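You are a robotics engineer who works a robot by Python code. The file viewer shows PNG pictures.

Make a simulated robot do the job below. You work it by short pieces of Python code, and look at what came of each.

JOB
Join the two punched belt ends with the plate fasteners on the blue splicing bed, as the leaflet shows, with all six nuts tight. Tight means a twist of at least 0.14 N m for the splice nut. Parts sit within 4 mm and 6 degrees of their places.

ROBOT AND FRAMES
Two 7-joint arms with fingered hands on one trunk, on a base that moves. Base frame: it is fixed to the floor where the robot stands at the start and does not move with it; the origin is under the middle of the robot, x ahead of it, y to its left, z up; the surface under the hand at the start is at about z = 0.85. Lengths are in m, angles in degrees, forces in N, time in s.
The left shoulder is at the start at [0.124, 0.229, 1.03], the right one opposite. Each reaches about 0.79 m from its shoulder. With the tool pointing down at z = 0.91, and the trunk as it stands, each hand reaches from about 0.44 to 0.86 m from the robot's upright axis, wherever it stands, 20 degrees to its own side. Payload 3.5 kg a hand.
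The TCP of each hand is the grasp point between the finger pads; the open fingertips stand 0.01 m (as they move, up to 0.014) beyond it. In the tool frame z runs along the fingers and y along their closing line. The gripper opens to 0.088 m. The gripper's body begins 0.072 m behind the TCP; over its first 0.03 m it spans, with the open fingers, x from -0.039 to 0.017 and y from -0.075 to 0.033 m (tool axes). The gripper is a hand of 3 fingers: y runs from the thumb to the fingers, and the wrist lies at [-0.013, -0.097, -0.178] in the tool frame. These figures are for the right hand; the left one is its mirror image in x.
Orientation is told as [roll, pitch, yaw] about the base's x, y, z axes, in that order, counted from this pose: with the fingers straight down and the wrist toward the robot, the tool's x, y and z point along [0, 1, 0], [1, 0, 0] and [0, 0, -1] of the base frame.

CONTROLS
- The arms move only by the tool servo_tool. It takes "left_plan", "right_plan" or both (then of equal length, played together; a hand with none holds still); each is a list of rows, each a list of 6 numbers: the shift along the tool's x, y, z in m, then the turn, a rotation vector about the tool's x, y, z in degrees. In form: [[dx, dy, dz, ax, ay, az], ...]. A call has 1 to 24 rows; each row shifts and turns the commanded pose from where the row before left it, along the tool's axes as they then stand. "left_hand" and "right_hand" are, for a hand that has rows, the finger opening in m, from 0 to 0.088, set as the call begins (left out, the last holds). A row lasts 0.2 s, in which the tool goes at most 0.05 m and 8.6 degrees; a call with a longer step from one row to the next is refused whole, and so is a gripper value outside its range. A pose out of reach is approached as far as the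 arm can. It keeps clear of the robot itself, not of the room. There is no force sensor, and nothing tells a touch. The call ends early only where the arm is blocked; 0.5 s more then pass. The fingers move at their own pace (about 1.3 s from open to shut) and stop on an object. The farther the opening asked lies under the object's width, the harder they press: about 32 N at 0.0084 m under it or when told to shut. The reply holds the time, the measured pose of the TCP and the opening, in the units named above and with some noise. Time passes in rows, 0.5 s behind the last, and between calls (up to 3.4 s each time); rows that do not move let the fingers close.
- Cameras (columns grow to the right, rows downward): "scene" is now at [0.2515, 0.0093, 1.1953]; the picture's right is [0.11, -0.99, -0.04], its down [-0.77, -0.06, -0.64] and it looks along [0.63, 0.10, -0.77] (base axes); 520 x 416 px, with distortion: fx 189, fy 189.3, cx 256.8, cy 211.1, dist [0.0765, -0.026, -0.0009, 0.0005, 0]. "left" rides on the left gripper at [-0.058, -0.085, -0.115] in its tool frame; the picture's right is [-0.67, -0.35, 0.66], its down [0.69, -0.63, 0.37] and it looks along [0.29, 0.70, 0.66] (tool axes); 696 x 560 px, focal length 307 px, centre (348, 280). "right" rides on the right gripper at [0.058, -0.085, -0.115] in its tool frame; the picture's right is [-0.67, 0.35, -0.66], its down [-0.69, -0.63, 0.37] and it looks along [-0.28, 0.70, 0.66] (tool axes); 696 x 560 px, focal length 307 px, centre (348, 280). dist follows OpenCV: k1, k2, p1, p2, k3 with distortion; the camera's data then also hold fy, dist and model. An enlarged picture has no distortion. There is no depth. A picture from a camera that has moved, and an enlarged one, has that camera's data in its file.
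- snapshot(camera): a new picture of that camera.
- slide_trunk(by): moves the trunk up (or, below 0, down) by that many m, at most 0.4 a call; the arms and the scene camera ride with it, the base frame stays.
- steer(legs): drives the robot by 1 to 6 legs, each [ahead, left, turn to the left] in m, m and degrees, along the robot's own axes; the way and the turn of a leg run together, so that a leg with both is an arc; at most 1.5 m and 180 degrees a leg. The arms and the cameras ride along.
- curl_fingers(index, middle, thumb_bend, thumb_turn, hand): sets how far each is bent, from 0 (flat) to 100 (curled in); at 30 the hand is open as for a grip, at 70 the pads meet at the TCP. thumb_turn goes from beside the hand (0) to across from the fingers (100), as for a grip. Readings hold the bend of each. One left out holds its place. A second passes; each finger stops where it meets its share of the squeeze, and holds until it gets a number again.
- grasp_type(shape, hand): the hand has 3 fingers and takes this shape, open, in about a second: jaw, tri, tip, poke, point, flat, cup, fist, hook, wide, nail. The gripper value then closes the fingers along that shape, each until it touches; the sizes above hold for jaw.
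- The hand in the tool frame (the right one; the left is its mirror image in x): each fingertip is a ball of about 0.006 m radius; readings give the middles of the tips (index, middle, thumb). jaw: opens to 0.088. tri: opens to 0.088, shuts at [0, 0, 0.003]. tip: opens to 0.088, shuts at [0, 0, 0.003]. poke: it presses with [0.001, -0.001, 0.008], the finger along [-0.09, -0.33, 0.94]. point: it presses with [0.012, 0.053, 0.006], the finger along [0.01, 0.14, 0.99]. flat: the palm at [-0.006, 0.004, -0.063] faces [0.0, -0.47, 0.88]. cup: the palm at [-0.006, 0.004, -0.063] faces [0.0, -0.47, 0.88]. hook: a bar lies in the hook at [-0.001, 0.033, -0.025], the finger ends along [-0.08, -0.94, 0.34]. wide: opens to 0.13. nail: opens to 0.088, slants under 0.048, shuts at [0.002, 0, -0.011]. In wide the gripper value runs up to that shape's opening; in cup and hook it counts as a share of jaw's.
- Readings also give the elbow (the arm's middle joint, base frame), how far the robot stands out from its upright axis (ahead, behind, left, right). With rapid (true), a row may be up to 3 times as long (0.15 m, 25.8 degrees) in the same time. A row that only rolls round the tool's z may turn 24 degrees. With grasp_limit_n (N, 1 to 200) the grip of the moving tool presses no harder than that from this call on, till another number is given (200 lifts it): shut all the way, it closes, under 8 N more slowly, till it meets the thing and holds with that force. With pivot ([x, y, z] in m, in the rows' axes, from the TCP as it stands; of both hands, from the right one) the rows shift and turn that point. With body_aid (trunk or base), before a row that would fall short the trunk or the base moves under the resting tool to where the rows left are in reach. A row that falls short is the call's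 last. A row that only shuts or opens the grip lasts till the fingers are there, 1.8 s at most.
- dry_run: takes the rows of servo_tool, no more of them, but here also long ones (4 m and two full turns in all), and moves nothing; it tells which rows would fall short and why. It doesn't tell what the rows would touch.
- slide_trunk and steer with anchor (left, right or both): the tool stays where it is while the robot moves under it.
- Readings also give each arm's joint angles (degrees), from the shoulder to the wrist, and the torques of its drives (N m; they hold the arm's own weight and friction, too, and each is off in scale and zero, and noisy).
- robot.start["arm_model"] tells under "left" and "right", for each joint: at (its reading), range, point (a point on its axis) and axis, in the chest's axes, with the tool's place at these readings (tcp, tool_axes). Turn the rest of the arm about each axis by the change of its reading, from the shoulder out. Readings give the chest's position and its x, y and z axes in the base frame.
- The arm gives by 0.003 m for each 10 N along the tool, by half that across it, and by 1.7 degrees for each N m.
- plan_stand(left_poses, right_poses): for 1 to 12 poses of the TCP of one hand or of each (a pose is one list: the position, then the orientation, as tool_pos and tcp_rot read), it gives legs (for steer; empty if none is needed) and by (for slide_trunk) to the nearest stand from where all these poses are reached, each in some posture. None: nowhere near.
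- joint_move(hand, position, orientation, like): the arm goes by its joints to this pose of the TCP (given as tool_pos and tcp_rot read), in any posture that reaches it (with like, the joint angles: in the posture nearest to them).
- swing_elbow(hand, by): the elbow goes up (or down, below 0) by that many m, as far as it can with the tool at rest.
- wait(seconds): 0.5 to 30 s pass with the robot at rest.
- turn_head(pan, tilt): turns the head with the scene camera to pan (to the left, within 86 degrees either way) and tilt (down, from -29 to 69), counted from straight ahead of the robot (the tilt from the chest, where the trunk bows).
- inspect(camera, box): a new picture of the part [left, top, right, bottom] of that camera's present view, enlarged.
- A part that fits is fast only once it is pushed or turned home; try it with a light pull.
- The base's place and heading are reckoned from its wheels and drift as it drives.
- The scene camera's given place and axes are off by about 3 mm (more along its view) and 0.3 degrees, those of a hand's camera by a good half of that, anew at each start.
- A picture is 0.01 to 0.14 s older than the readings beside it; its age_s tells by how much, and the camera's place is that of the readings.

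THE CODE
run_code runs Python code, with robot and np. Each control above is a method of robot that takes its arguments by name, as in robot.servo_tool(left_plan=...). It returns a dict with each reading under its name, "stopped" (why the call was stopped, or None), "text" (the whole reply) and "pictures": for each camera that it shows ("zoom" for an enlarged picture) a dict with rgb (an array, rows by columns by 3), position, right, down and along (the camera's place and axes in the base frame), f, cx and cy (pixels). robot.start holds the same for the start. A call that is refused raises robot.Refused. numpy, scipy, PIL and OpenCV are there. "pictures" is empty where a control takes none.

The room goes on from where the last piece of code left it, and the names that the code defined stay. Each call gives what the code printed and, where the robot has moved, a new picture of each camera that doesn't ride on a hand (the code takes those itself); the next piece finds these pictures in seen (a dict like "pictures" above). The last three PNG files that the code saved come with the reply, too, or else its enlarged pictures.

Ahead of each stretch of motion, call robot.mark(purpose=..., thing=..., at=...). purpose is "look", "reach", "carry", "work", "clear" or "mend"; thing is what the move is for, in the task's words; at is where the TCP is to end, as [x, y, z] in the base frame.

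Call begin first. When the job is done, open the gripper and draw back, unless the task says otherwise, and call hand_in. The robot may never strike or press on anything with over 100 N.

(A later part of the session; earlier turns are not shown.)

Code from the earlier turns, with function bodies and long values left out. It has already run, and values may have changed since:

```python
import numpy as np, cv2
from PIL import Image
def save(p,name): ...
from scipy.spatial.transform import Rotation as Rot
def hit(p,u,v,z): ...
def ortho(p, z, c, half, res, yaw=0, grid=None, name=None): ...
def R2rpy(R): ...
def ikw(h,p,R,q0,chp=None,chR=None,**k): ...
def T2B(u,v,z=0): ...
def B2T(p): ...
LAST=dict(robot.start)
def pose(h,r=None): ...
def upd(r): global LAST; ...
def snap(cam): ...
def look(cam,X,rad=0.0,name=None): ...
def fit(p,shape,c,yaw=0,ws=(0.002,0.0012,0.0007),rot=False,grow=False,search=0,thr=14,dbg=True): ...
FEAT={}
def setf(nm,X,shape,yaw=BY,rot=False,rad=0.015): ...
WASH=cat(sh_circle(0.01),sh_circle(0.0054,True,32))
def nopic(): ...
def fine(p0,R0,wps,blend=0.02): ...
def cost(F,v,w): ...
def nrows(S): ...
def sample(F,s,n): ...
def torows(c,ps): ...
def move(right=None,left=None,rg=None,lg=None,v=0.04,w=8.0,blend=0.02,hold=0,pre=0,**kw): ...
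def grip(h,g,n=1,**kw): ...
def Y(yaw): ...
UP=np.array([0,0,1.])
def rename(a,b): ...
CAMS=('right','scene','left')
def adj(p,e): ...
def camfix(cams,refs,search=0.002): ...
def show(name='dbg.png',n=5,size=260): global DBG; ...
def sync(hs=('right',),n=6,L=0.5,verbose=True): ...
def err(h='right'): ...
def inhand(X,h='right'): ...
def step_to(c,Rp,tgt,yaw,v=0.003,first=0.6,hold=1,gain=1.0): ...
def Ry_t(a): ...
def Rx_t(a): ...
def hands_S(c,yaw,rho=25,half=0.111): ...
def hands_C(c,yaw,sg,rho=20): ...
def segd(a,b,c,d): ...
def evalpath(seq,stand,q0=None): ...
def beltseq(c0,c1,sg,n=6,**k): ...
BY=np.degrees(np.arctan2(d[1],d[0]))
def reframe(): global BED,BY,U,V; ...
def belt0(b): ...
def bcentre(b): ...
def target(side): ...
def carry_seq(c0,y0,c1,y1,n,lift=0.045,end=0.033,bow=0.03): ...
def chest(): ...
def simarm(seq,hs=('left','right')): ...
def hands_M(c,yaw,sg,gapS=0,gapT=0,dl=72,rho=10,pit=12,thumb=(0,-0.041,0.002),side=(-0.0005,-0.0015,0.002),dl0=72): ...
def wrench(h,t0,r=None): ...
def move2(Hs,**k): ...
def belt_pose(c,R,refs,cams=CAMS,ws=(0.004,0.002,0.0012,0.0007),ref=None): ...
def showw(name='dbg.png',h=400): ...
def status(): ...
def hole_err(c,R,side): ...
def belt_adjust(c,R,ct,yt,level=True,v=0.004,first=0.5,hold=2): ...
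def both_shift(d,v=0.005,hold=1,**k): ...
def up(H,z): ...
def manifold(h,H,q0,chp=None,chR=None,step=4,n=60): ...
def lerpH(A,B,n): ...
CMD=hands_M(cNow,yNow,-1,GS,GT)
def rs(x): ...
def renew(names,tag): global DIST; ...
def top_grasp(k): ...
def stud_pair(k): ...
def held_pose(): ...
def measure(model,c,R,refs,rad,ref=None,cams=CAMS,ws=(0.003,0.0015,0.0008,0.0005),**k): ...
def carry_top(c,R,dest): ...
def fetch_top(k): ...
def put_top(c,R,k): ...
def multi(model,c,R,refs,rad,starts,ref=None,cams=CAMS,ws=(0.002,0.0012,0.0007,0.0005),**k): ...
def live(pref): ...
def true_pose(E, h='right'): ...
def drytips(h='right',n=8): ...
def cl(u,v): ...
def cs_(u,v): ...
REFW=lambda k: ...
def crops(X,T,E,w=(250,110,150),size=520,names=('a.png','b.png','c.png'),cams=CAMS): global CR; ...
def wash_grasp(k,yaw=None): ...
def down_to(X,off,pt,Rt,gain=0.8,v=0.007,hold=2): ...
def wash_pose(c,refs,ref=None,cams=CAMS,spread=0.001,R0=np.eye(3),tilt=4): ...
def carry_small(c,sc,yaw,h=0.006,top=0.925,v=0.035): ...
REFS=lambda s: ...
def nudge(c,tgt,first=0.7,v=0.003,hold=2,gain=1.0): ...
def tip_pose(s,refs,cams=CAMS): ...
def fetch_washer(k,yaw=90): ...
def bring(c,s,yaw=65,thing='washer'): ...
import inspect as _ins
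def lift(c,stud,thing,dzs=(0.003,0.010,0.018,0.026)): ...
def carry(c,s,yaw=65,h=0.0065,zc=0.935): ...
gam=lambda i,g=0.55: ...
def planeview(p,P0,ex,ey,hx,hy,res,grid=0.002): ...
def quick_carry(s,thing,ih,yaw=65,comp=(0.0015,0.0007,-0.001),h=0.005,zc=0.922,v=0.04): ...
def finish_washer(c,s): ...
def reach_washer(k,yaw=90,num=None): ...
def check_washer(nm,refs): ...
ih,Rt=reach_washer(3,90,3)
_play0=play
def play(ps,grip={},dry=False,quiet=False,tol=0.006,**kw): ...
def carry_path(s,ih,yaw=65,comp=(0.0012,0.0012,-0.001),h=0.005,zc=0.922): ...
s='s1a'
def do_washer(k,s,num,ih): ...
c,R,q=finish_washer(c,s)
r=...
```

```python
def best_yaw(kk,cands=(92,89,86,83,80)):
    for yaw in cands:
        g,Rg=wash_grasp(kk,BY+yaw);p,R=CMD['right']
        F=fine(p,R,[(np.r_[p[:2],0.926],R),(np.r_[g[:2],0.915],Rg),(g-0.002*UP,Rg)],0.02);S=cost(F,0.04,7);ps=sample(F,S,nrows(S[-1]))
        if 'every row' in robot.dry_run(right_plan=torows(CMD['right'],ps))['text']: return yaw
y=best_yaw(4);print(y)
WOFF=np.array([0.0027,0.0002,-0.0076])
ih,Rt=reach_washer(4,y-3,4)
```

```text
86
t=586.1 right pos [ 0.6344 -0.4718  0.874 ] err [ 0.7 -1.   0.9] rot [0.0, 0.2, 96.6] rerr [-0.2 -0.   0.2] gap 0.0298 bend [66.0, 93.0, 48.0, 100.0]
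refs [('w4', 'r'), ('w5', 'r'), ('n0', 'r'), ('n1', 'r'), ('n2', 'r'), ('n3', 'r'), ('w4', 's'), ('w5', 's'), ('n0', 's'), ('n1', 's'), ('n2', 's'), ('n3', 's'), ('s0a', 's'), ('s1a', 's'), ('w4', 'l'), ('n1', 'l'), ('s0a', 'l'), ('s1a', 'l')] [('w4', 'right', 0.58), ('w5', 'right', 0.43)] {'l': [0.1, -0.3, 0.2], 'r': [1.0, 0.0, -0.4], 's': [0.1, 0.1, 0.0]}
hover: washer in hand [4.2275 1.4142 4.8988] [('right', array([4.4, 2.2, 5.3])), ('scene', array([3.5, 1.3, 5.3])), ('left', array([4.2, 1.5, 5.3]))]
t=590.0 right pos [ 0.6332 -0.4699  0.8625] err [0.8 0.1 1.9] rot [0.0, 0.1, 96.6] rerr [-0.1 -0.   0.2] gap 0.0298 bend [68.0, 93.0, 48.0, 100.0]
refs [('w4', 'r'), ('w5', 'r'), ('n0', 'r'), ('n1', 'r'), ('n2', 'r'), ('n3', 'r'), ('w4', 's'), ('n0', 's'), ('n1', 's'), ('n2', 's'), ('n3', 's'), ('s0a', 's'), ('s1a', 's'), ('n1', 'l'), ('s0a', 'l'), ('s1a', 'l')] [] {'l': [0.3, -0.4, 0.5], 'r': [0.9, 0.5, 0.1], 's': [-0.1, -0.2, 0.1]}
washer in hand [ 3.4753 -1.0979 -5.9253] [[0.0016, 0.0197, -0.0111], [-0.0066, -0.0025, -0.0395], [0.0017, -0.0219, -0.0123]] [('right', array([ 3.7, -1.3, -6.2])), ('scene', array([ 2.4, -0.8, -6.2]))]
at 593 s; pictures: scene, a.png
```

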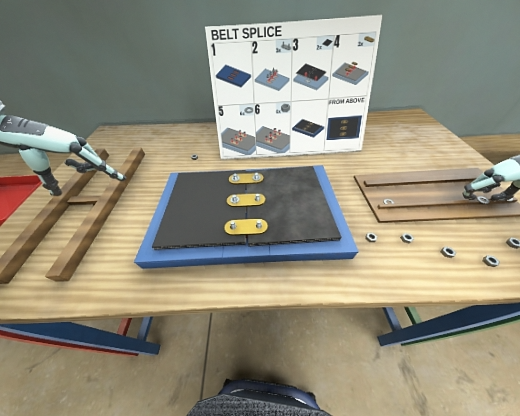

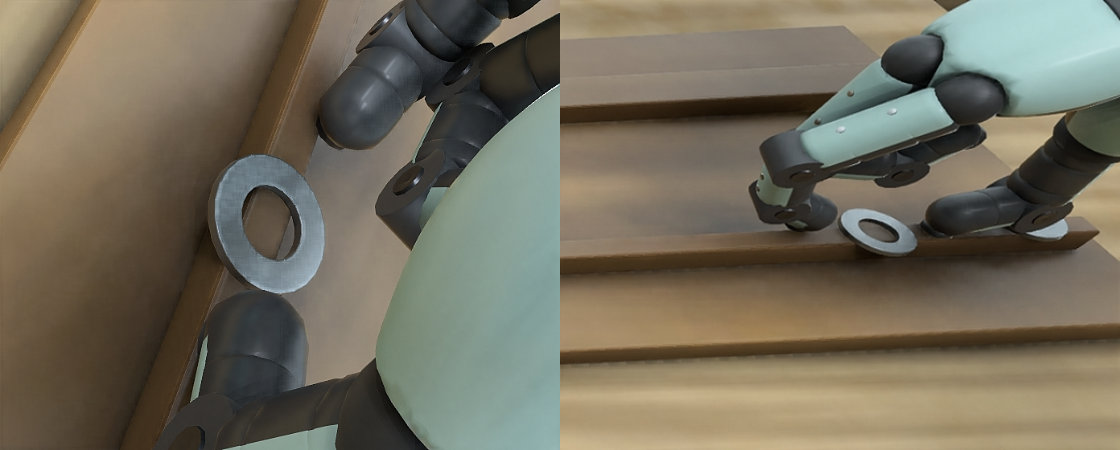

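```python
s='s1b'
r=move(right=carry_path(s,np.array([0.004,-0.001,-0.0057])),v=0.04,w=7,blend=0.012,dry=True)
assert 'every row' in r['text']
c,R,q=do_washer(4,s,4,ih+[0.001,0,0])
```

```text
DRY 15 every row is in reach
right fingertips at the last pose, as now bent (base frame): [[0.538, 0.011, 0.918], [0.541, -0.014, 0.947], [0.53, -0.031, 0.92]]
t=596.3 right pos [ 0.6332 -0.47    0.8624] err [ 0.8 -0.   1.8] rot [0.0, 0.2, 96.6] rerr [-0.2 -0.   0.2] gap 0.0147 bend [73.0, 94.0, 50.0, 100.0]
[[0.0013, 0.012, -0.011], [-0.0068, -0.0032, -0.0412], [0.0024, -0.0152, -0.0105]]
t=598.1 right pos [ 0.6323 -0.4702  0.8808] err [-0.1 -0.2  0.2] rot [0.0, 0.2, 96.6] rerr [-0.2 -0.   0.2] gap 0.0126 bend [73.0, 98.0, 50.0, 100.0]
t=602.4 right pos [ 0.5349 -0.0089  0.9075] err [-0.3  1.5 -0.2] rot [0.1, -0.1, 78.4] rerr [ 0.1  0.1 -0. ] gap 0.0000 bend [76.0, 100.0, 54.0, 100.0]
[[0.0033, 0.002, -0.0116], [-0.0078, -0.0027, -0.0476], [0.002, -0.0057, -0.0124]]
Traceback (most recent call last):
  File "code146", line 5, in <module>
    c,R,q=do_washer(4,s,4,ih+[0.001,0,0])
          ~~~~~~~~~^^^^^^^^^^^^^^^^^^^^^^
  File "code143", line 24, in do_washer
    c=quick_carry(s,'washer %d'%num,np.array([ih[0],-0.0005,-0.0057]),comp=(0.0012,0.0012,-0.001))
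  File "code139", line 9, in quick_carry
    if LAST['right_finger_gap']<0.007: raise RuntimeError('lost')
                                       ^^^^^^^^^^^^^^^^^^^^^^^^^^
RuntimeError: lost
at 602 s; pictures: scene
```

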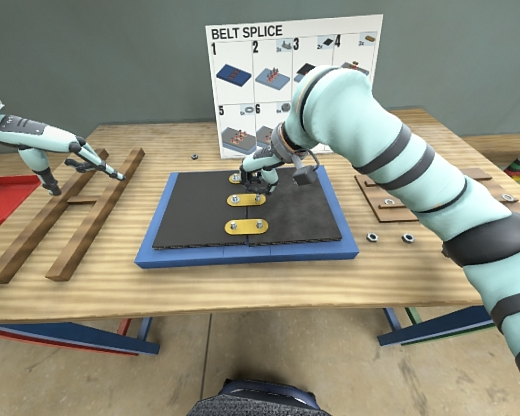

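```python
FULL={}
p1=look('scene',T2B(0,-0.42,0.86),0.13);p2=look('left',T2B(0,-0.35,0.87),0.15);p3=snap('right')
Image.fromarray(np.hstack([cv2.resize(p1['rgb'],(700,560)),p2['rgb']])).save('a.png');save(p3,'b.png')
print(LAST['right_joint angles'],LAST['right_elbow'])
```

```text
[90.6, 31.1, -39.0, 95.8, 106.9, -100.4, 32.4] [0.4512, -0.3488, 0.9513]
at 604 s; pictures: a.png, b.png
```

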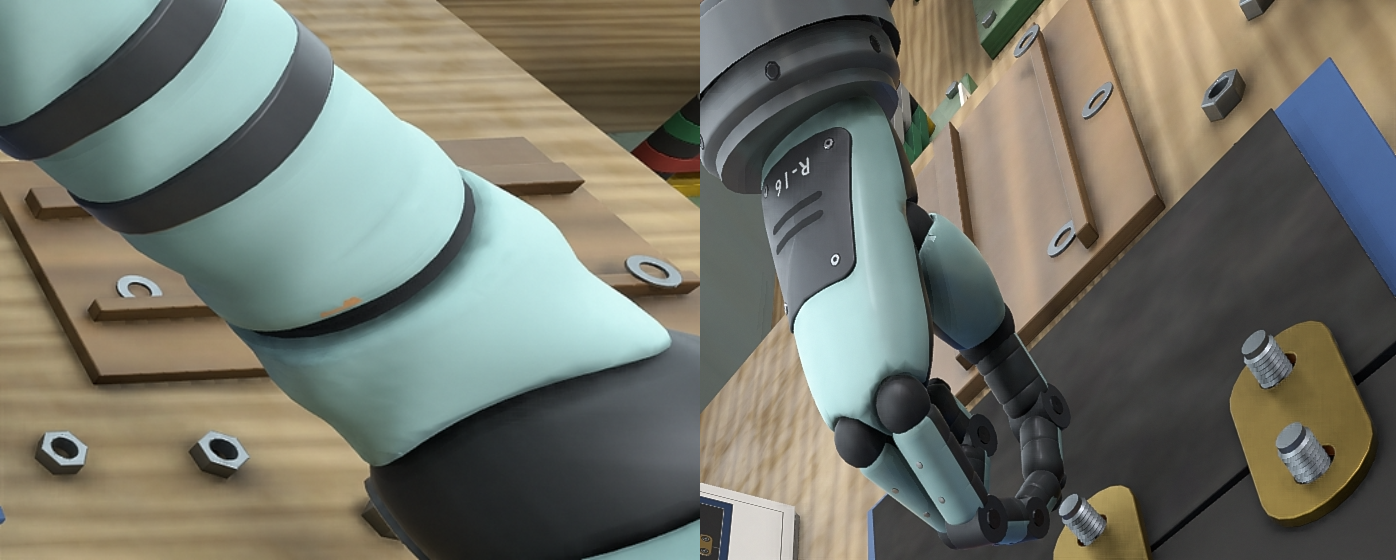

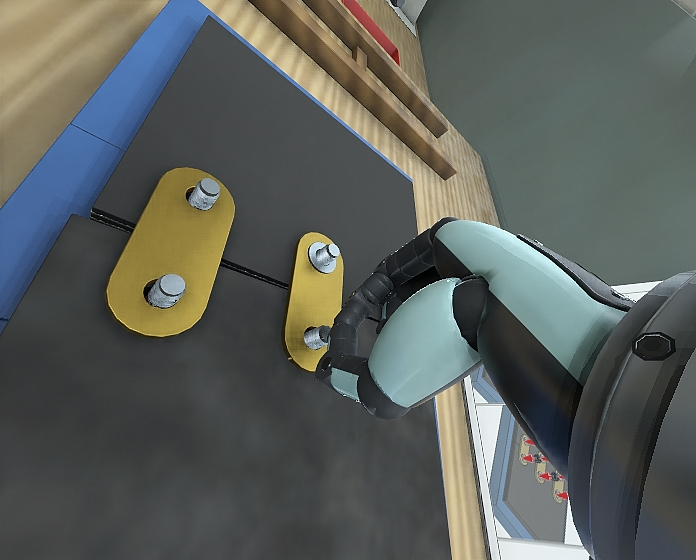

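```python
E,o=camfix(('left','scene'),['n0','n1','w5','s0a','s0b'])
pl=adj(p2,E['left']);Xw=hit(pl,1097-700,100,0.8594);print(Xw,B2T(Xw))
rename('w4','o_w4');FEAT['o_w4']['gone']=True
setf('w4',Xw,WASH,rad=FEAT['w5']['rad'])
p=adj(look('left',Xw,0.02),E['left']);f=fit(p,WASH,Xw,search=0.004);print(f,B2T(f['c']));FEAT['w4']['X']=f['c'].copy();FEAT['w4']['gone']=True
show('a.png')
M=manifold('right',CMD['right'],np.array(LAST['right_joint angles']))
for m in M[::4]:print(m[0],m[1].round(3),m[2].round())
```

```text
refs [('s0a', 'l'), ('s0b', 'l'), ('n0', 's'), ('n1', 's'), ('w5', 's'), ('s0a', 's'), ('s0b', 's')] [] {'l': [-0.0, 0.3, -0.4], 's': [-0.0, 0.1, -0.0]}
[ 0.5897 -0.3968  0.8594] [-0.0332 -0.4169]
{'c': array([ 0.5902, -0.3979,  0.8594]), 'yaw': 0, 'g': 0.0, 'q': np.float64(0.6625), 'rms': 0.00013513696775926997} [-0.033 -0.418]
-21 [ 0.388 -0.207  0.855] [  78.   -6.    0.   94.  105. -160.   48.]
-17 [ 0.404 -0.234  0.86 ] [  79.    1.   -6.   94.  103. -148.   44.]
-13 [ 0.419 -0.264  0.871] [  80.    8.  -13.   94.  103. -136.   40.]
-9 [ 0.433 -0.294  0.888] [  82.   16.  -21.   95.  104. -125.   38.]
-5 [ 0.445 -0.321  0.912] [  85.   23.  -29.   95.  105. -114.   35.]
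-1 [ 0.452 -0.344  0.94 ] [  89.   30.  -37.   95.  106. -103.   32.]
4 [ 0.457 -0.366  0.98 ] [ 95.  37. -48.  95. 109. -90.  29.]
8 [ 0.457 -0.377  1.014] [101.  41. -57.  96. 111. -80.  26.]
12 [ 0.454 -0.383  1.048] [108.  45. -67.  96. 114. -71.  22.]
16 [ 0.449 -0.384  1.08 ] [115.  47. -77.  96. 118. -62.  18.]
20 [ 0.441 -0.38   1.111] [122.  48. -87.  96. 123. -54.  13.]
24 [ 0.432 -0.373  1.139] [129.  48. -96.  96. 128. -47.   8.]
28 [ 0.422 -0.363  1.163] [ 135.   47. -105.   96.  136.  -40.    1.]
32 [ 0.411 -0.352  1.183] [ 140.   45. -112.   96.  144.  -35.   -7.]
36 [ 0.402 -0.339  1.199] [ 145.   43. -119.   96.  154.  -32.  -16.]
at 608 s; pictures: a.png
```

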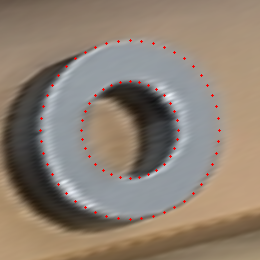

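```python
q0=np.array(LAST['right_joint angles']);chp,chR=chest()
for kk,yaw in ((4,75),(5,86)):
    H=wash_grasp(kk,BY+yaw);M=manifold('right',H,q0)
    print(kk,yaw)
    for m in M[::6]:print('  ',m[0],m[1].round(3),m[2].round())
for s_ in ('s0a','s2b'):
  for yaw in (120,60,0,-60):
    H=(FEAT[s_]['X']-0.004*UP,Y(BY+yaw));q=q0.copy()
    for yy in np.linspace(65,yaw,8): q,e=ikw('right',H[0],Y(BY+yy),q,chp,chR,it=40)
    M=manifold('right',H,q);print(s_,yaw,'e %.4f'%e)
    for m in M[::10]:print('  ',m[0],m[1].round(3),m[2].round())
nopic()
```

```text
4 75
   -17 [ 0.368 -0.497  0.864] [  58.   47.   13.   82.  152. -161.   12.]
   -11 [ 0.36  -0.517  0.878] [  57.   52.    7.   82.  145. -146.   -0.]
   -5 [ 0.349 -0.543  0.904] [  56.   61.   -2.   82.  143. -130.  -12.]
   2 [ 0.338 -0.567  0.946] [  59.   71.  -17.   82.  145. -113.  -24.]
   8 [ 0.331 -0.577  0.984] [  65.   79.  -33.   83.  149. -101.  -34.]
   14 [ 0.329 -0.58   1.018] [ 75.  84. -50.  83. 154. -92. -41.]
   20 [ 0.328 -0.577  1.045] [ 86.  88. -68.  84. 159. -86. -48.]
5 86
s0a 120 e 0.0000
   -17 [ 0.412 -0.217  0.889] [  85.    1.  -16.   83.  146. -161.   24.]
   -7 [ 0.437 -0.256  0.917] [  89.   11.  -29.   83.  138. -133.    4.]
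   4 [ 0.459 -0.3    0.985] [ 100.   25.  -50.   84.  141. -105.  -15.]
   14 [ 0.457 -0.316  1.061] [114.  33. -73.  84. 153. -84. -32.]
s0a 60 e 0.0000
   -22 [ 0.372 -0.205  0.834] [  74.   -6.  -15.  108.  107. -161.   70.]
   -12 [ 0.419 -0.265  0.868] [  80.   10.  -27.  109.  101. -132.   61.]
   -2 [ 0.454 -0.325  0.944] [  91.   27.  -44.  109.  100. -103.   56.]
   9 [ 0.458 -0.358  1.05 ] [110.  40. -67. 110. 102. -74.  50.]
   19 [ 0.433 -0.354  1.141] [129.  44. -90. 110. 105. -49.  44.]
   29 [ 0.392 -0.324  1.213] [ 148.   41. -112.  110.  116.  -28.   32.]
   39 [ 0.358 -0.294  1.247] [ 158.   35. -124.  110.  139.  -15.    9.]
s0a 0 e 0.0000
   -19 [ 0.448 -0.257  0.96 ] [  98.   16.  -51.  110.  116. -161.  155.]
   -9 [ 0.457 -0.278  1.03 ] [ 110.   24.  -63.  111.  107. -133.  143.]
   2 [ 0.434 -0.284  1.134] [ 130.   31.  -83.  111.  104. -101.  135.]
   12 [ 0.38  -0.264  1.217] [ 150.   30. -103.  111.  105.  -74.  128.]
s0a -60 e 0.0001
   1 [ 0.318 -0.16   1.219] [ 161.    8. -116.   85.  153.  -98.  167.]
s2b 120 e 0.0001
   -60 [ 0.414 -0.172  1.062] [ 128.   -3.  141.   19.  -37. -133.  -60.]
   -50 [ 0.413 -0.168  1.053] [ 125.   -6.  116.   19.   -8. -140.  -54.]
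   -40 [ 0.415 -0.168  1.044] [ 121.   -7.   92.   20.   21. -147.  -46.]
   -30 [ 0.418 -0.172  1.036] [ 117.   -6.   66.   19.   50. -151.  -38.]
   -20 [ 0.422 -0.18   1.03 ] [ 114.   -3.   38.   19.   78. -151.  -33.]
   -10 [ 0.427 -0.188  1.03 ] [ 112.    1.    9.   19.  104. -145.  -34.]
   1 [ 0.431 -0.198  1.034] [ 112.    7.  -24.   19.  131. -135.  -38.]
   11 [ 0.433 -0.204  1.043] [ 115.   10.  -54.   19.  155. -126.  -44.]
s2b 60 e 0.0000
   -27 [ 0.367 -0.139  0.9  ] [  90.  -20.   27.   77.   61. -145.   14.]
   -17 [ 0.406 -0.204  0.888] [  85.   -4.    3.   77.   81. -135.   24.]
   -7 [ 0.441 -0.276  0.917] [  88.   15.  -22.   77.   94. -114.   25.]
   4 [ 0.46  -0.33   0.986] [ 99.  31. -48.  78. 106. -88.  21.]
   14 [ 0.457 -0.345  1.06 ] [113.  39. -74.  78. 119. -66.  13.]
   24 [ 0.441 -0.334  1.126] [128.  40. -98.  78. 136. -49.   0.]
   34 [ 0.419 -0.306  1.171] [ 139.   36. -118.   78.  161.  -39.  -18.]
s2b 0 e 0.0000
   -30 [ 0.351 -0.142  0.87 ] [  82.  -20.    3.   85.   30. -137.   65.]
   -20 [ 0.395 -0.194  0.877] [  83.   -5.  -13.   85.   56. -143.   86.]
   -10 [ 0.44  -0.258  0.925] [  91.   13.  -34.   86.   77. -134.  100.]
   1 [ 0.46  -0.303  1.017] [ 106.   28.  -60.   87.   89. -110.  104.]
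   11 [ 0.447 -0.307  1.105] [124.  34. -85.  87.  97. -86. 103.]
   21 [ 0.411 -0.279  1.179] [ 141.   31. -110.   87.  106.  -63.   98.]
   31 [ 0.362 -0.23   1.223] [ 156.   22. -133.   86.  120.  -41.   88.]
s2b -60 e 0.0001
   -9 [ 0.425 -0.2    1.082] [ 125.   13.  -83.   57.  126. -136.  169.]
   2 [ 0.396 -0.182  1.137] [ 139.   11. -110.   57.  138. -111.  154.]
   12 [ 0.356 -0.148  1.165] [ 150.    4. -134.   57.  156.  -94.  140.]
at 608 s; pictures: none.png
```

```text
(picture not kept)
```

```python
k=4;nm='w4';WOFF=np.array([0.0014,0.0002,-0.0074])
g,Rg=wash_grasp(k,BY+75);p,R=CMD['right']
robot.mark(purpose='mend',thing='washer 4',at=g.tolist())
move(right=[(np.r_[p[:2],0.926],R),(np.r_[g[:2],0.912],Rg),(g+0.014*UP,Rg)],rg=0.030,v=0.04,w=7,blend=0.02,hold=2)
refs=live('wn')+['s0a','s1a']
E,o=camfix(CAMS,refs);pt,Rt=true_pose(E)
c,R,q=wash_pose(FEAT[nm]['X'],refs,ref=FEAT[nm]['X'],tilt=0.05);show('a.png',size=300)
print('true in hand',Rt.T@(c-pt)*1e3,LAST['right_fingertips'],LAST['right_elbow'],LAST['right_joint angles'])
p=adj(look('right',c,0.045),E['right']);ortho(p,0.8576,c[:2],(0.035,0.05),0.00015,BY,0.01,'b.png')
```

```text
t=611.4 right pos [ 0.5912 -0.3982  0.8657] err [-0.3 -0.  -0.3] rot [-0.1, -0.1, 88.0] rerr [ 0.1 -0.1 -0.4] gap 0.0302 bend [67.0, 93.0, 48.0, 100.0]
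refs [('n0', 'r'), ('w5', 's'), ('n0', 's'), ('n1', 's'), ('n2', 's'), ('n3', 's'), ('s0a', 's'), ('s1a', 's'), ('s0a', 'l'), ('s1a', 'l')] [] {'l': [0.6, -0.1, 0.7], 'r': [1.7, -0.0, -0.3], 's': [-0.1, -0.0, 0.0]}
refs [('n0', 'r'), ('n1', 'r'), ('s1a', 'r'), ('w5', 's'), ('n0', 's'), ('n1', 's'), ('n2', 's'), ('n3', 's'), ('s0a', 's'), ('s1a', 's'), ('s0a', 'l'), ('s1a', 'l')] [] {'l': [0.5, -0.1, 0.7], 'r': [1.6, 0.1, -0.5], 's': [-0.1, -0.0, 0.0]}
c [ 0.5898 -0.3975  0.8596] uvz mm [-0.24  0.49  0.2 ] roll/pitch/yaw [  0.08   0.05 -13.43] {'r0': 0.79, 's1': 0.88, 'l2': 0.79}
normal uv deg [ 0.  -0.1] in hand [1.4 0.6 6.1]
true in hand [3.4825 0.7627 5.8017] [[0.0013, 0.0206, -0.0112], [-0.0076, -0.0031, -0.0398], [0.0012, -0.0214, -0.0116]] [0.3395, -0.5619, 0.9325] [58.1, 67.7, -9.6, 83.8, 145.4, -120.5, -16.5]
at 618 s; pictures: scene, a.png, b.png
```

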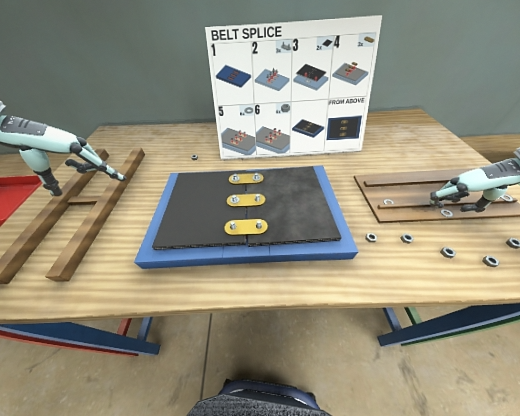

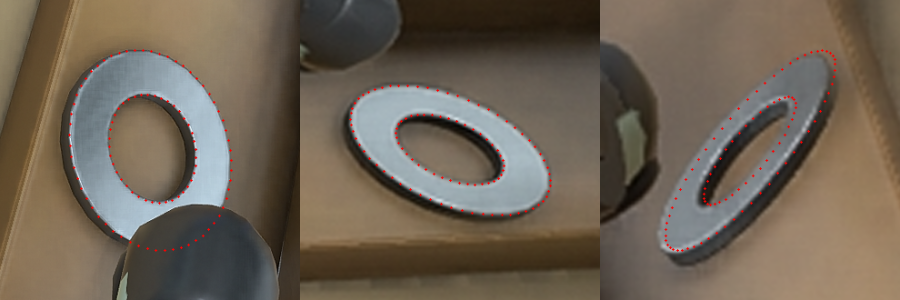

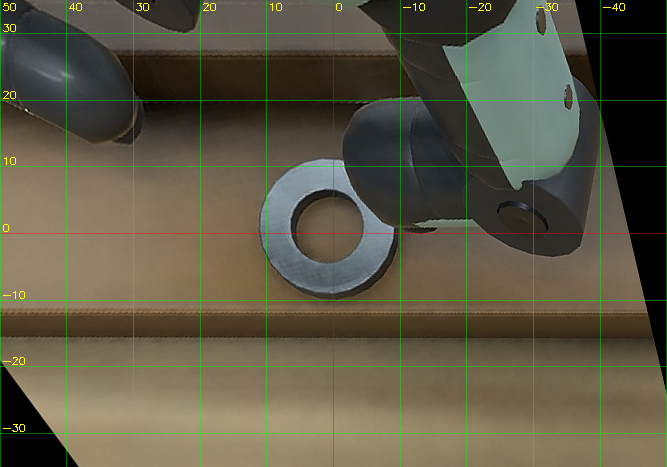

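```python
FEAT[nm]['X']=c.copy();FEAT[nm]['gone']=False
down_to(FEAT[nm]['X'],WOFF,pt,Rt,gain=1.0)
ih,Rt=check_washer(nm,live('wn')+['s0a','s1a'])
```

```text
t=620.5 right pos [ 0.5895 -0.397   0.8534] err [-0.   0.5  0.6] rot [-0.1, -0.1, 88.0] rerr [ 0.1 -0.1 -0.4] gap 0.0302 bend [67.0, 93.0, 48.0, 100.0]
refs [('w4', 'r'), ('n0', 'r'), ('n1', 'r'), ('n2', 'r'), ('w4', 's'), ('w5', 's'), ('n0', 's'), ('n1', 's'), ('n2', 's'), ('n3', 's'), ('s0a', 's'), ('s1a', 's'), ('s0a', 'l'), ('s1a', 'l')] [] {'l': [0.6, -0.2, 0.7], 'r': [1.1, 1.0, -0.3], 's': [-0.1, -0.1, -0.0]}
washer in hand [ 0.8915 -1.6764 -6.3229] [[0.0013, 0.0206, -0.0112], [-0.0076, -0.0031, -0.0398], [0.0012, -0.0214, -0.0116]] [('right', array([ 0.8, -1.6, -6.2])), ('scene', array([-0.2, -0.4, -6.2]))]
at 623 s; pictures: scene, a.png
```

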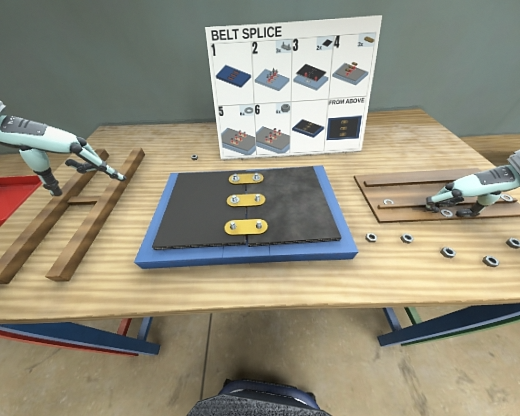

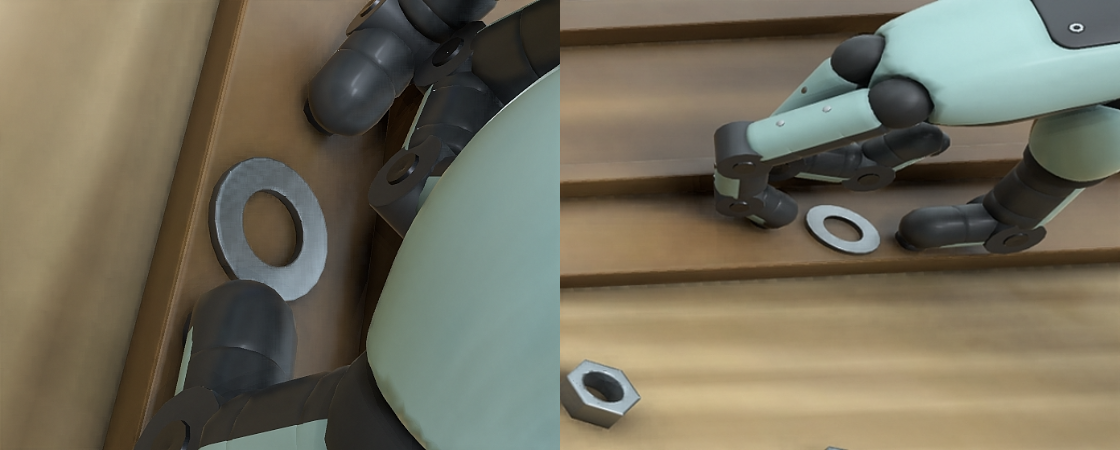

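```python
HP=[]
def handpic(tag):
    p,R=pose('right');q=look('right',p+R@np.array([0.002,0,-0.0057]),0.02);HP.append((tag,LAST['clock'],q,p,R,LAST['right_fingertips']))
def handfit():
    for tag,t,pp,p,R,tp in HP:
        f=fit(pp,WASH,p+R@np.array([0.002,0,-0.0057]),search=0.005);print(tag,t,None if f is None else ((R.T@(f['c']-p)*1e3).round(1),round(f['q'],2)),tp[0],tp[2])
    show('c.png',size=220);HP.clear()
def do_washer(k,s,num,ih,F=3,yaw=65,comp=(0.0012,0.0012,-0.001)):
    r=move(right=carry_path(s,np.array([ih[0],-0.0005,-0.0057]),yaw),v=0.04,w=7,blend=0.012,dry=True);assert 'every row' in r['text']
    grip('right',0.0,grasp_limit_n=F);print(LAST['right_fingertips'])
    if LAST['right_finger_gap']>0.0165: play({'right':[CMD['right']]*2});print(LAST['right_fingertips'])
    assert 0.009<LAST['right_finger_gap']<0.0215
    FEAT['w%d'%k]['gone']=True;handpic('pinch')
    sc=FEAT[s]['X'];robot.mark(purpose='carry',thing='washer %d'%num,at=(sc-0.004*UP).tolist())
    W=carry_path(s,np.array([ih[0],-0.0005,-0.0057]),yaw,comp)
    p0,R0=CMD['right'];play({'right':[(p0+dz*UP,R0) for dz in (0.004,0.012,0.020)]});handpic('lift')
    assert LAST['right_finger_gap']>0.009,'empty'
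    move(right=W[1:],v=0.04,w=7,blend=0.012,hold=1);handpic('hover')
    assert LAST['right_finger_gap']>0.007,'lost'
    c,R,q=wash_pose(sc+0.005*UP,REFS(s),ref=FEAT[s]['X']);show('a.png',n=3,size=300)
    assert sum(q.values())>1.3 and R[2,2]>0.99
    nudge(c,FEAT[s]['X']-0.002*UP,first=0.85,v=0.004,hold=1);handpic('on')
    c,R,q=wash_pose(FEAT[s]['X']-0.002*UP,REFS(s),ref=FEAT[s]['X']);show('b.png',n=3,size=300);return c,R,q
s='s1b'
try: c,R,q=do_washer(4,s,4,ih)
finally: handfit()
```

```text
DRY 13 every row is in reach
right fingertips at the last pose, as now bent (base frame): [[0.535, 0.011, 0.919], [0.539, -0.014, 0.948], [0.526, -0.031, 0.92]]
t=626.7 right pos [ 0.5895 -0.3968  0.8539] err [-0.   0.7  1.1] rot [-0.1, -0.2, 88.0] rerr [ 0.2 -0.1 -0.4] gap 0.0119 bend [73.0, 96.0, 50.0, 100.0]
[[0.003, 0.0114, -0.0098], [-0.0075, -0.0032, -0.0427], [0.002, -0.016, -0.0108]]
t=627.7 right pos [ 0.5893 -0.3979  0.8728] err [-0.2 -0.4  0. ] rot [0.0, -0.1, 88.0] rerr [ 0.1 -0.  -0.4] gap 0.0114 bend [73.0, 97.0, 50.0, 100.0]
t=631.6 right pos [ 0.5322 -0.0092  0.9088] err [0.5 0.5 1.1] rot [-0.2, 0.1, 78.3] rerr [-0.1 -0.2 -0.1] gap 0.0115 bend [73.0, 97.0, 50.0, 100.0]
refs [('s0a', 'r'), ('s0b', 'r'), ('s1a', 'r'), ('s0a', 's'), ('s0b', 's'), ('s1a', 's'), ('s2a', 's'), ('s2b', 's'), ('n0', 's'), ('s0a', 'l'), ('s0b', 'l'), ('s1a', 'l'), ('s2a', 'l'), ('s2b', 'l')] [] {'l': [0.7, -0.2, -0.1], 'r': [1.9, 0.5, -0.0], 's': [-0.1, 0.4, -0.3]}
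c [ 0.5328 -0.011   0.9131] uvz mm [ 0.35 -2.29  5.63] roll/pitch/yaw [  2.28  -1.73 -13.46] {'r0': 0.57, 's1': 0.69, 'l2': 0.6}
normal uv deg [-2.2 -1.8] in hand [-0.9 -1.6 -4.2]
t=637.0 right pos [ 0.5319 -0.0081  0.9019] err [ 1.1 -0.5  1.8] rot [-0.2, 0.1, 78.3] rerr [-0.1 -0.2 -0.1] gap 0.0113 bend [73.0, 97.0, 50.0, 100.0]
refs [('s0a', 'r'), ('s0b', 'r'), ('s1a', 'r'), ('s0a', 's'), ('s0b', 's'), ('s1a', 's'), ('s2a', 's'), ('n0', 's'), ('s0a', 'l'), ('s0b', 'l'), ('s1a', 'l'), ('s2a', 'l'), ('s2b', 'l')] [] {'l': [0.7, -0.3, -0.1], 'r': [1.3, -0.2, -0.3], 's': [0.0, 0.5, -0.3]}
c [ 0.5323 -0.0086  0.9059] uvz mm [ 0.41  0.17 -1.53] roll/pitch/yaw [ -0.95  -0.55 -13.42] {'r0': 0.64, 's1': 0.79, 'l2': 0.58}
normal uv deg [-0.3  1.1] in hand [-0.5 -0.4 -4. ]
pinch 626.7 (array([ 0.5, -2.1, -5.7]), np.float64(0.51)) [0.003, 0.0114, -0.0098] [0.002, -0.016, -0.0108]
lift 627.7 (array([ 0.7, -0.1, -5.7]), np.float64(0.45)) [0.0029, 0.0107, -0.009] [0.003, -0.0154, -0.011]
hover 631.6 (array([ 1.6, -3.4, -5.7]), np.float64(0.5)) [0.002, 0.0104, -0.0099] [0.0024, -0.0162, -0.0101]
on 637.0 (array([ 1.8, -1.5, -5.7]), np.float64(0.5)) [0.0013, 0.0109, -0.0085] [0.0017, -0.0155, -0.0112]
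at 639 s; pictures: scene, a.png, b.png, c.png
```

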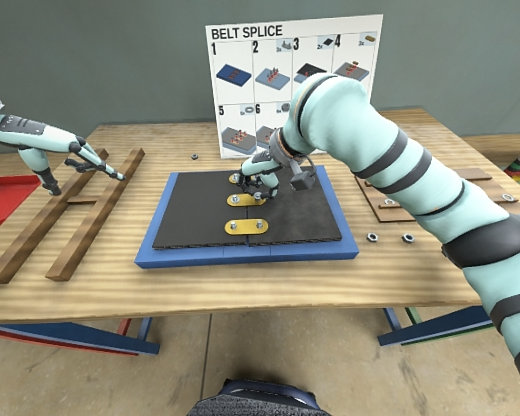

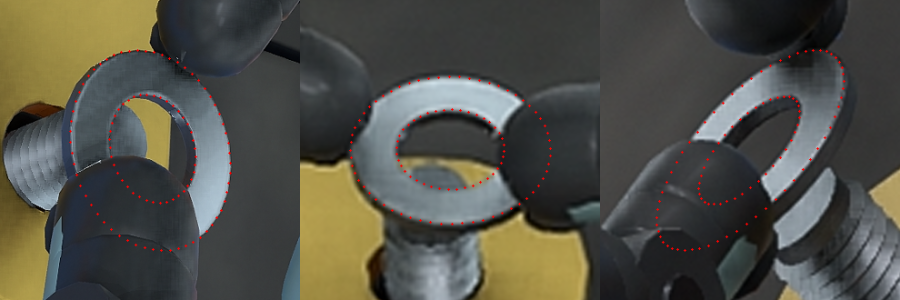

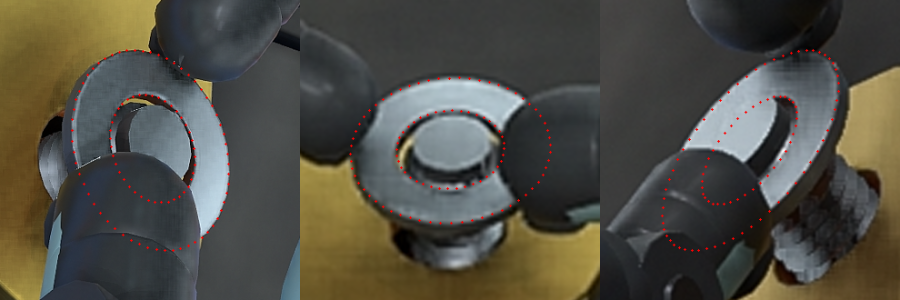

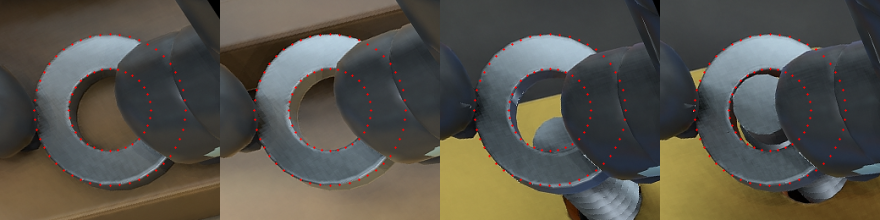

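```python
c,R,q=finish_washer(c,s)
assert c[2]-FEAT[s]['X'][2]<-0.0095
y=best_yaw(5);print(y,LAST['right_elbow'])
```

```text
t=641.7 right pos [ 0.5321 -0.0079  0.894 ] err [ 1.6 -0.1  0.4] rot [-0.2, 0.1, 78.2] rerr [-0.1 -0.2 -0.2] gap 0.0108 bend [73.0, 97.0, 50.0, 100.0]
t=643.1 right pos [ 0.532  -0.0078  0.8942] err [1.5 0.  0.6] rot [-0.2, 0.1, 78.3] rerr [-0.1 -0.2 -0.1] gap 0.0302 bend [65.0, 93.0, 47.0, 100.0]
refs [('s0a', 'r'), ('s0b', 'r'), ('s1a', 'r'), ('s0a', 's'), ('s0b', 's'), ('s1a', 's'), ('s2a', 's'), ('n0', 's'), ('s0a', 'l'), ('s0b', 'l'), ('s1a', 'l'), ('s2a', 'l'), ('s2b', 'l')] [] {'l': [0.7, -0.2, -0.1], 'r': [1.5, -0.9, -1.2], 's': [0.0, 0.5, -0.3]}
c [ 0.5324 -0.0089  0.8974] uvz mm [  0.47  -0.17 -10.01] roll/pitch/yaw [  0.27   0.51 -13.42] {'r0': 0.58, 's1': 0.79, 'l2': 0.9}
normal uv deg [ 0.4 -0.4] in hand [-0.6 -1.  -3.2]
83 [0.4526, -0.3515, 0.9414]
at 648 s; pictures: scene, a.png
```

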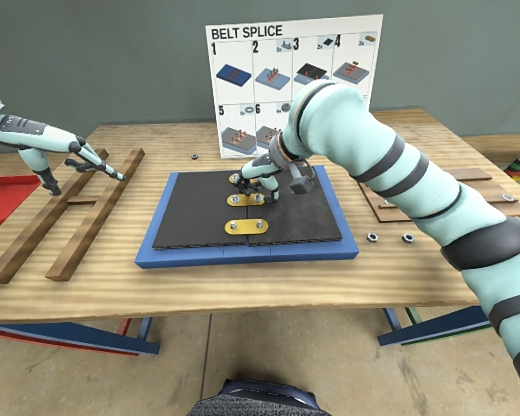

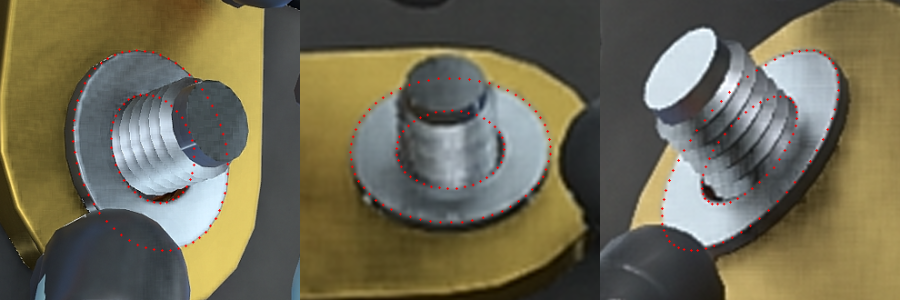

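```python
p,R=CMD['right'];robot.mark(purpose='clear',thing='washer 4',at=[p[0],p[1],0.926])
move(right=[(np.r_[p[:2],0.926],R)],v=0.02)
r=upd(robot.swing_elbow(hand='right',by=0.13));print(r['right_elbow'],r['right_joint angles'],err('right'),r['stopped'])
sync(('right',),4)
y=best_yaw(5,(92,89,86,83,80,77));print(y)
```

```text
t=648.4 right pos [ 0.5313 -0.0087  0.9261] err [ 0.8 -0.9  0.1] rot [-0.2, 0.1, 78.2] rerr [-0.1 -0.2 -0.2] gap 0.0293 bend [67.0, 93.0, 47.0, 100.0]
[0.4481, -0.382, 1.0887] [117.4, 47.1, -75.0, 96.8, 119.7, -64.9, 21.1] [ 0.001  -0.0008 -0.0004] None
sync right true-my [ 0.15 -0.39  0.86] [-0.05  0.04 -0.08] reading-true [ 0.89 -0.37 -1.26] [-0.08 -0.22 -0.15] rms 0.35
83
at 650 s; pictures: scene
```

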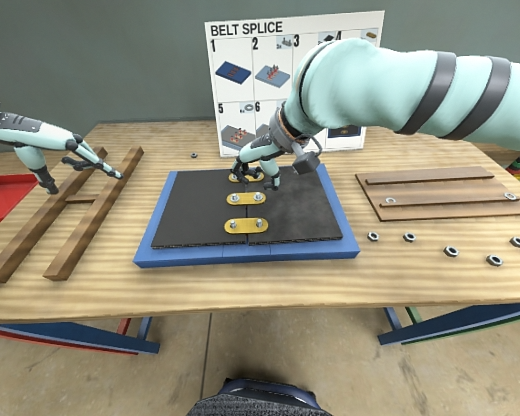

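```python
k=5;nm='w5';WOFF=np.array([0.0014,-0.002,-0.0074])
g,Rg=wash_grasp(k,BY+81);p,R=CMD['right']
robot.mark(purpose='reach',thing='washer 5',at=g.tolist())
move(right=[(np.r_[g[:2],0.915],Rg),(g+0.012*UP,Rg)],v=0.04,w=7,blend=0.02,hold=2)
refs=live('wn')+['s0a','s1a']
E,o=camfix(CAMS,refs);pt,Rt=true_pose(E)
print('true in hand',Rt.T@(FEAT[nm]['X']-pt)*1e3,[(x[1]['cam'],inhand(x[2])) for x in o if x[0]==nm],LAST['right_fingertips'],LAST['right_elbow'],LAST['right_joint angles'])
p=adj(look('right',FEAT[nm]['X'],0.045),E['right']);a=ortho(p,0.8667,FEAT[nm]['X'][:2],(0.025,0.04),0.00012,BY,0.005)
p=look('scene',FEAT[nm]['X'],0.045)
if p is not None: a=np.hstack([a,ortho(adj(p,E['scene']),0.8667,FEAT[nm]['X'][:2],(0.025,0.04),0.00012,BY,0.005)])
Image.fromarray(a).save('a.png')
```

```text
t=654.1 right pos [ 0.6489 -0.52    0.8726] err [ 1.7 -2.  -0.7] rot [-0.2, 0.1, 94.5] rerr [-0.1 -0.2  0.1] gap 0.0293 bend [67.0, 93.0, 47.0, 100.0]
refs [('w5', 'r'), ('n0', 'r'), ('n1', 'r'), ('n2', 'r'), ('n3', 'r'), ('w5', 's'), ('n0', 's'), ('n1', 's'), ('n2', 's'), ('n3', 's'), ('s0a', 's'), ('s1a', 's'), ('w5', 'l'), ('n1', 'l'), ('s0a', 'l'), ('s1a', 'l')] [] {'l': [0.7, -0.2, -0.2], 'r': [0.9, 0.7, -0.7], 's': [-0.0, 0.0, -0.1]}
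true in hand [ 4.196  -0.3925  3.3167] [('right', array([ 3.9, -0. ,  3.9])), ('scene', array([2.8, 0.1, 3.9])), ('left', array([4.6, 3.3, 3.9]))] [[0.0011, 0.0208, -0.0096], [-0.008, -0.0025, -0.0395], [0.0015, -0.022, -0.0107]] [0.4004, -0.5104, 1.0085] [86.5, 65.2, -31.4, 28.5, 156.6, -145.2, -41.9]
at 657 s; pictures: scene, a.png
```

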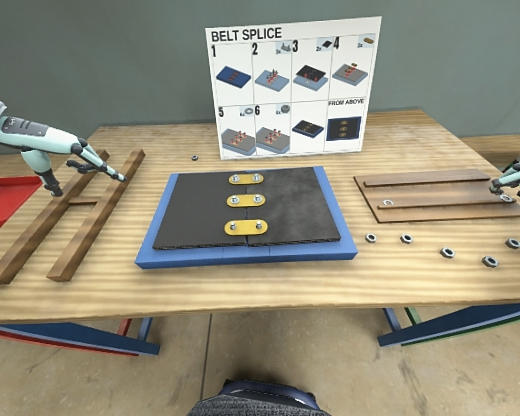

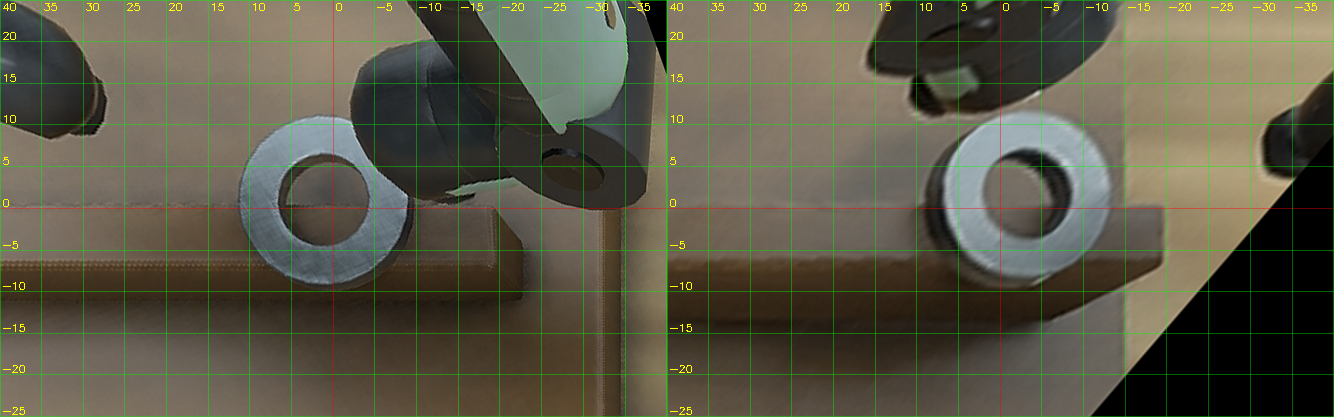

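```python
WOFF=np.array([0.0015,0.0005,-0.0071])
d=(FEAT[nm]['X']-Rt@WOFF)-pt;p,R=CMD['right']
move(right=[(p+d*[0.85,0.85,0.5],R),(p+d*[0.85,0.85,1],R)],rg=0.026,v=0.004,blend=0.002,hold=2)
ih,Rt=check_washer(nm,live('wn')+['s0a','s1a'])
```

```text
t=660.9 right pos [ 0.6444 -0.518   0.8627] err [-0.6  0.9 -0.2] rot [-0.2, 0.2, 94.5] rerr [-0.2 -0.2  0.1] gap 0.0260 bend [70.0, 93.0, 50.0, 100.0]
refs [('n0', 'r'), ('n1', 'r'), ('n2', 'r'), ('n3', 'r'), ('w5', 's'), ('n0', 's'), ('n1', 's'), ('n2', 's'), ('n3', 's'), ('s0a', 's'), ('s1a', 's'), ('n1', 'l'), ('s0a', 'l'), ('s1a', 'l')] [] {'l': [0.9, -0.3, 0.0], 'r': [1.1, 0.4, 0.1], 's': [0.2, 0.2, -0.1]}
washer in hand [-0.1058 -2.5176 -5.7613] [[0.0021, 0.0191, -0.0108], [-0.008, -0.0025, -0.0395], [0.001, -0.0191, -0.0111]] [('scene', array([-1.5, -2.3, -6. ]))]
at 663 s; pictures: scene, a.png
```

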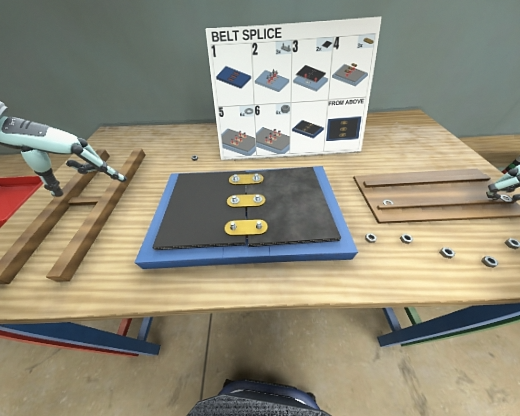

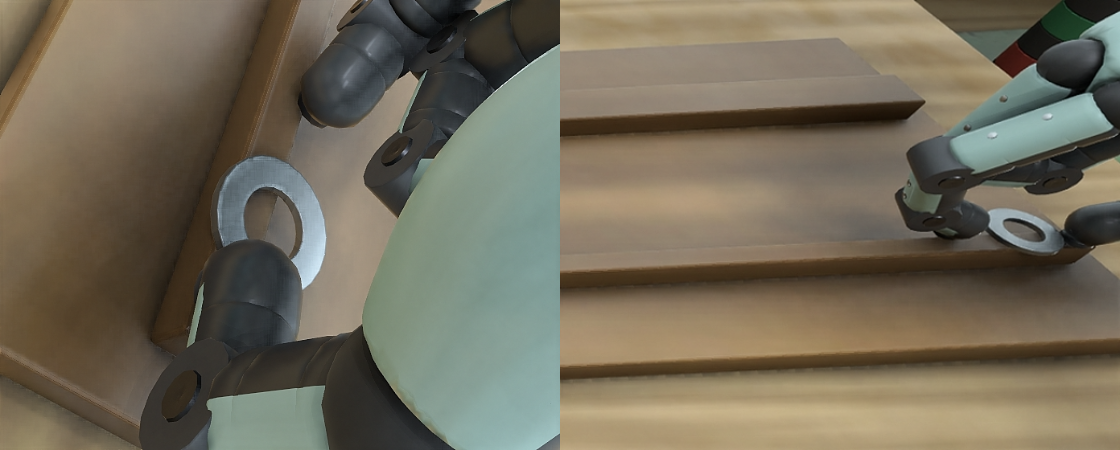

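```python
d=Rt@(ih-np.array([0.0015,0.0003,0]));d[2]=-0.0003;p,R=CMD['right']
move(right=[(p+d*0.85,R)],v=0.002,hold=2)
ih,Rt=check_washer(nm,live('wn')+['s0a','s1a'])
```

```text
t=666.5 right pos [ 0.6466 -0.5208  0.8628] err [0.1 0.4 0.2] rot [-0.1, -0.1, 94.4] rerr [ 0.1 -0.1 -0. ] gap 0.0266 bend [69.0, 93.0, 50.0, 100.0]
refs [('w5', 'r'), ('n0', 'r'), ('n1', 'r'), ('n2', 'r'), ('w5', 's'), ('n0', 's'), ('n1', 's'), ('n2', 's'), ('n3', 's'), ('s0a', 's'), ('s1a', 's'), ('n1', 'l'), ('s0a', 'l'), ('s1a', 'l')] [('n0', 'right', 0.42)] {'l': [1.1, -0.2, 0.1], 'r': [0.7, 0.5, -1.5], 's': [0.0, 0.2, -0.2]}
washer in hand [ 1.8563  0.1577 -7.0665] [[0.0004, 0.0188, -0.0103], [-0.008, -0.0025, -0.0395], [0.001, -0.0191, -0.0111]] [('right', array([ 1.2,  1. , -5.9])), ('scene', array([ 0.4,  0.9, -5.9]))]
at 669 s; pictures: scene, a.png
```

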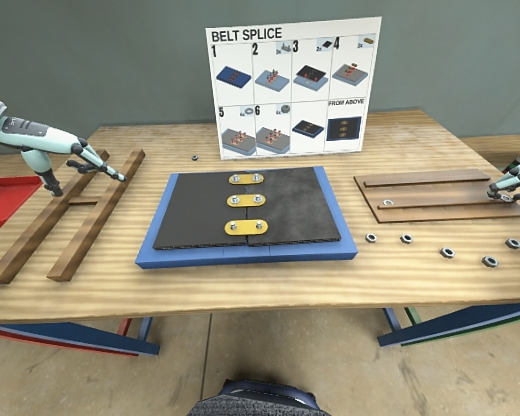

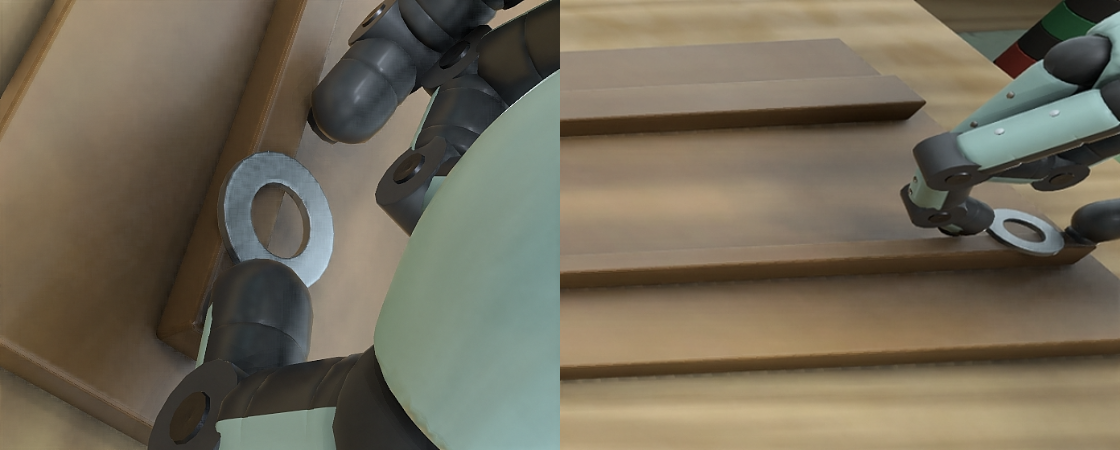

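```python
s='s0a'
try: c,R,q=do_washer(5,s,5,np.array([0.0015,0,0]))
finally: handfit();print(LAST['right_elbow'])
```

```text
DRY 18 every row is in reach
right fingertips at the last pose, as now bent (base frame): [[0.455, 0.042, 0.918], [0.46, 0.018, 0.947], [0.448, 0.004, 0.919]]
t=672.2 right pos [ 0.6471 -0.521   0.8619] err [ 0.6  0.2 -0.7] rot [-0.1, 0.1, 94.5] rerr [-0.1 -0.1  0.1] gap 0.0153 bend [73.0, 94.0, 50.0, 100.0]
[[0.0009, 0.0117, -0.0111], [-0.007, -0.0032, -0.041], [0.0023, -0.0151, -0.0116]]
t=673.2 right pos [ 0.6474 -0.5207  0.8822] err [ 0.9  0.5 -0.4] rot [-0.2, 0.1, 94.4] rerr [-0.1 -0.2 -0. ] gap 0.0152 bend [73.0, 97.0, 50.0, 100.0]
t=678.0 right pos [0.4522 0.0215 0.9082] err [-0.8 -0.9  0.5] rot [0.2, 0.1, 78.5] rerr [-0.1  0.2  0.1] gap 0.0123 bend [73.0, 97.0, 50.0, 100.0]
refs [('s0b', 'r'), ('s1b', 'r'), ('s2a', 'r'), ('s2b', 'r'), ('s2a', 's'), ('n0', 's'), ('s1a', 'l'), ('s1b', 'l'), ('s2a', 'l'), ('s2b', 'l')] [] {'l': [0.5, 0.0, -0.8], 'r': [0.8, -0.1, -0.2], 's': [0.4, -0.0, -0.3]}
c [0.453  0.0222 0.9128] uvz mm [ 0.03 -1.24  5.38] roll/pitch/yaw [  3.22 -12.96 -13.8 ] {'r0': 0.5, 's1': 0.54, 'l2': 0.56}
normal uv deg [-13.2  -0.1] in hand [-0.6  0.9 -4.6]
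pinch 672.2 (array([ 1.8,  1.6, -5.7]), np.float64(0.52)) [0.0009, 0.0117, -0.0111] [0.0023, -0.0151, -0.0116]
lift 673.2 (array([ 2.3,  0.1, -5.7]), np.float64(0.48)) [0.0009, 0.0117, -0.0111] [0.0023, -0.0151, -0.0116]
hover 678.0 (array([ 0.5,  1.1, -5.7]), np.float64(0.32)) [0.0022, 0.0109, -0.0102] [0.0028, -0.0153, -0.0118]
[0.4562, -0.3454, 0.9848]
Traceback (most recent call last):
  File "code158", line 3, in <module>
    try: c,R,q=do_washer(5,s,5,np.array([0.0015,0,0]))
               ~~~~~~~~~^^^^^^^^^^^^^^^^^^^^^^^^^^^^^^
  File "code152", line 22, in do_washer
    assert sum(q.values())>1.3 and R[2,2]>0.99
           ^^^^^^^^^^^^^^^^^^^^^^^^^^^^^^^^^^^
AssertionError
at 680 s; pictures: scene, a.png, c.png
```

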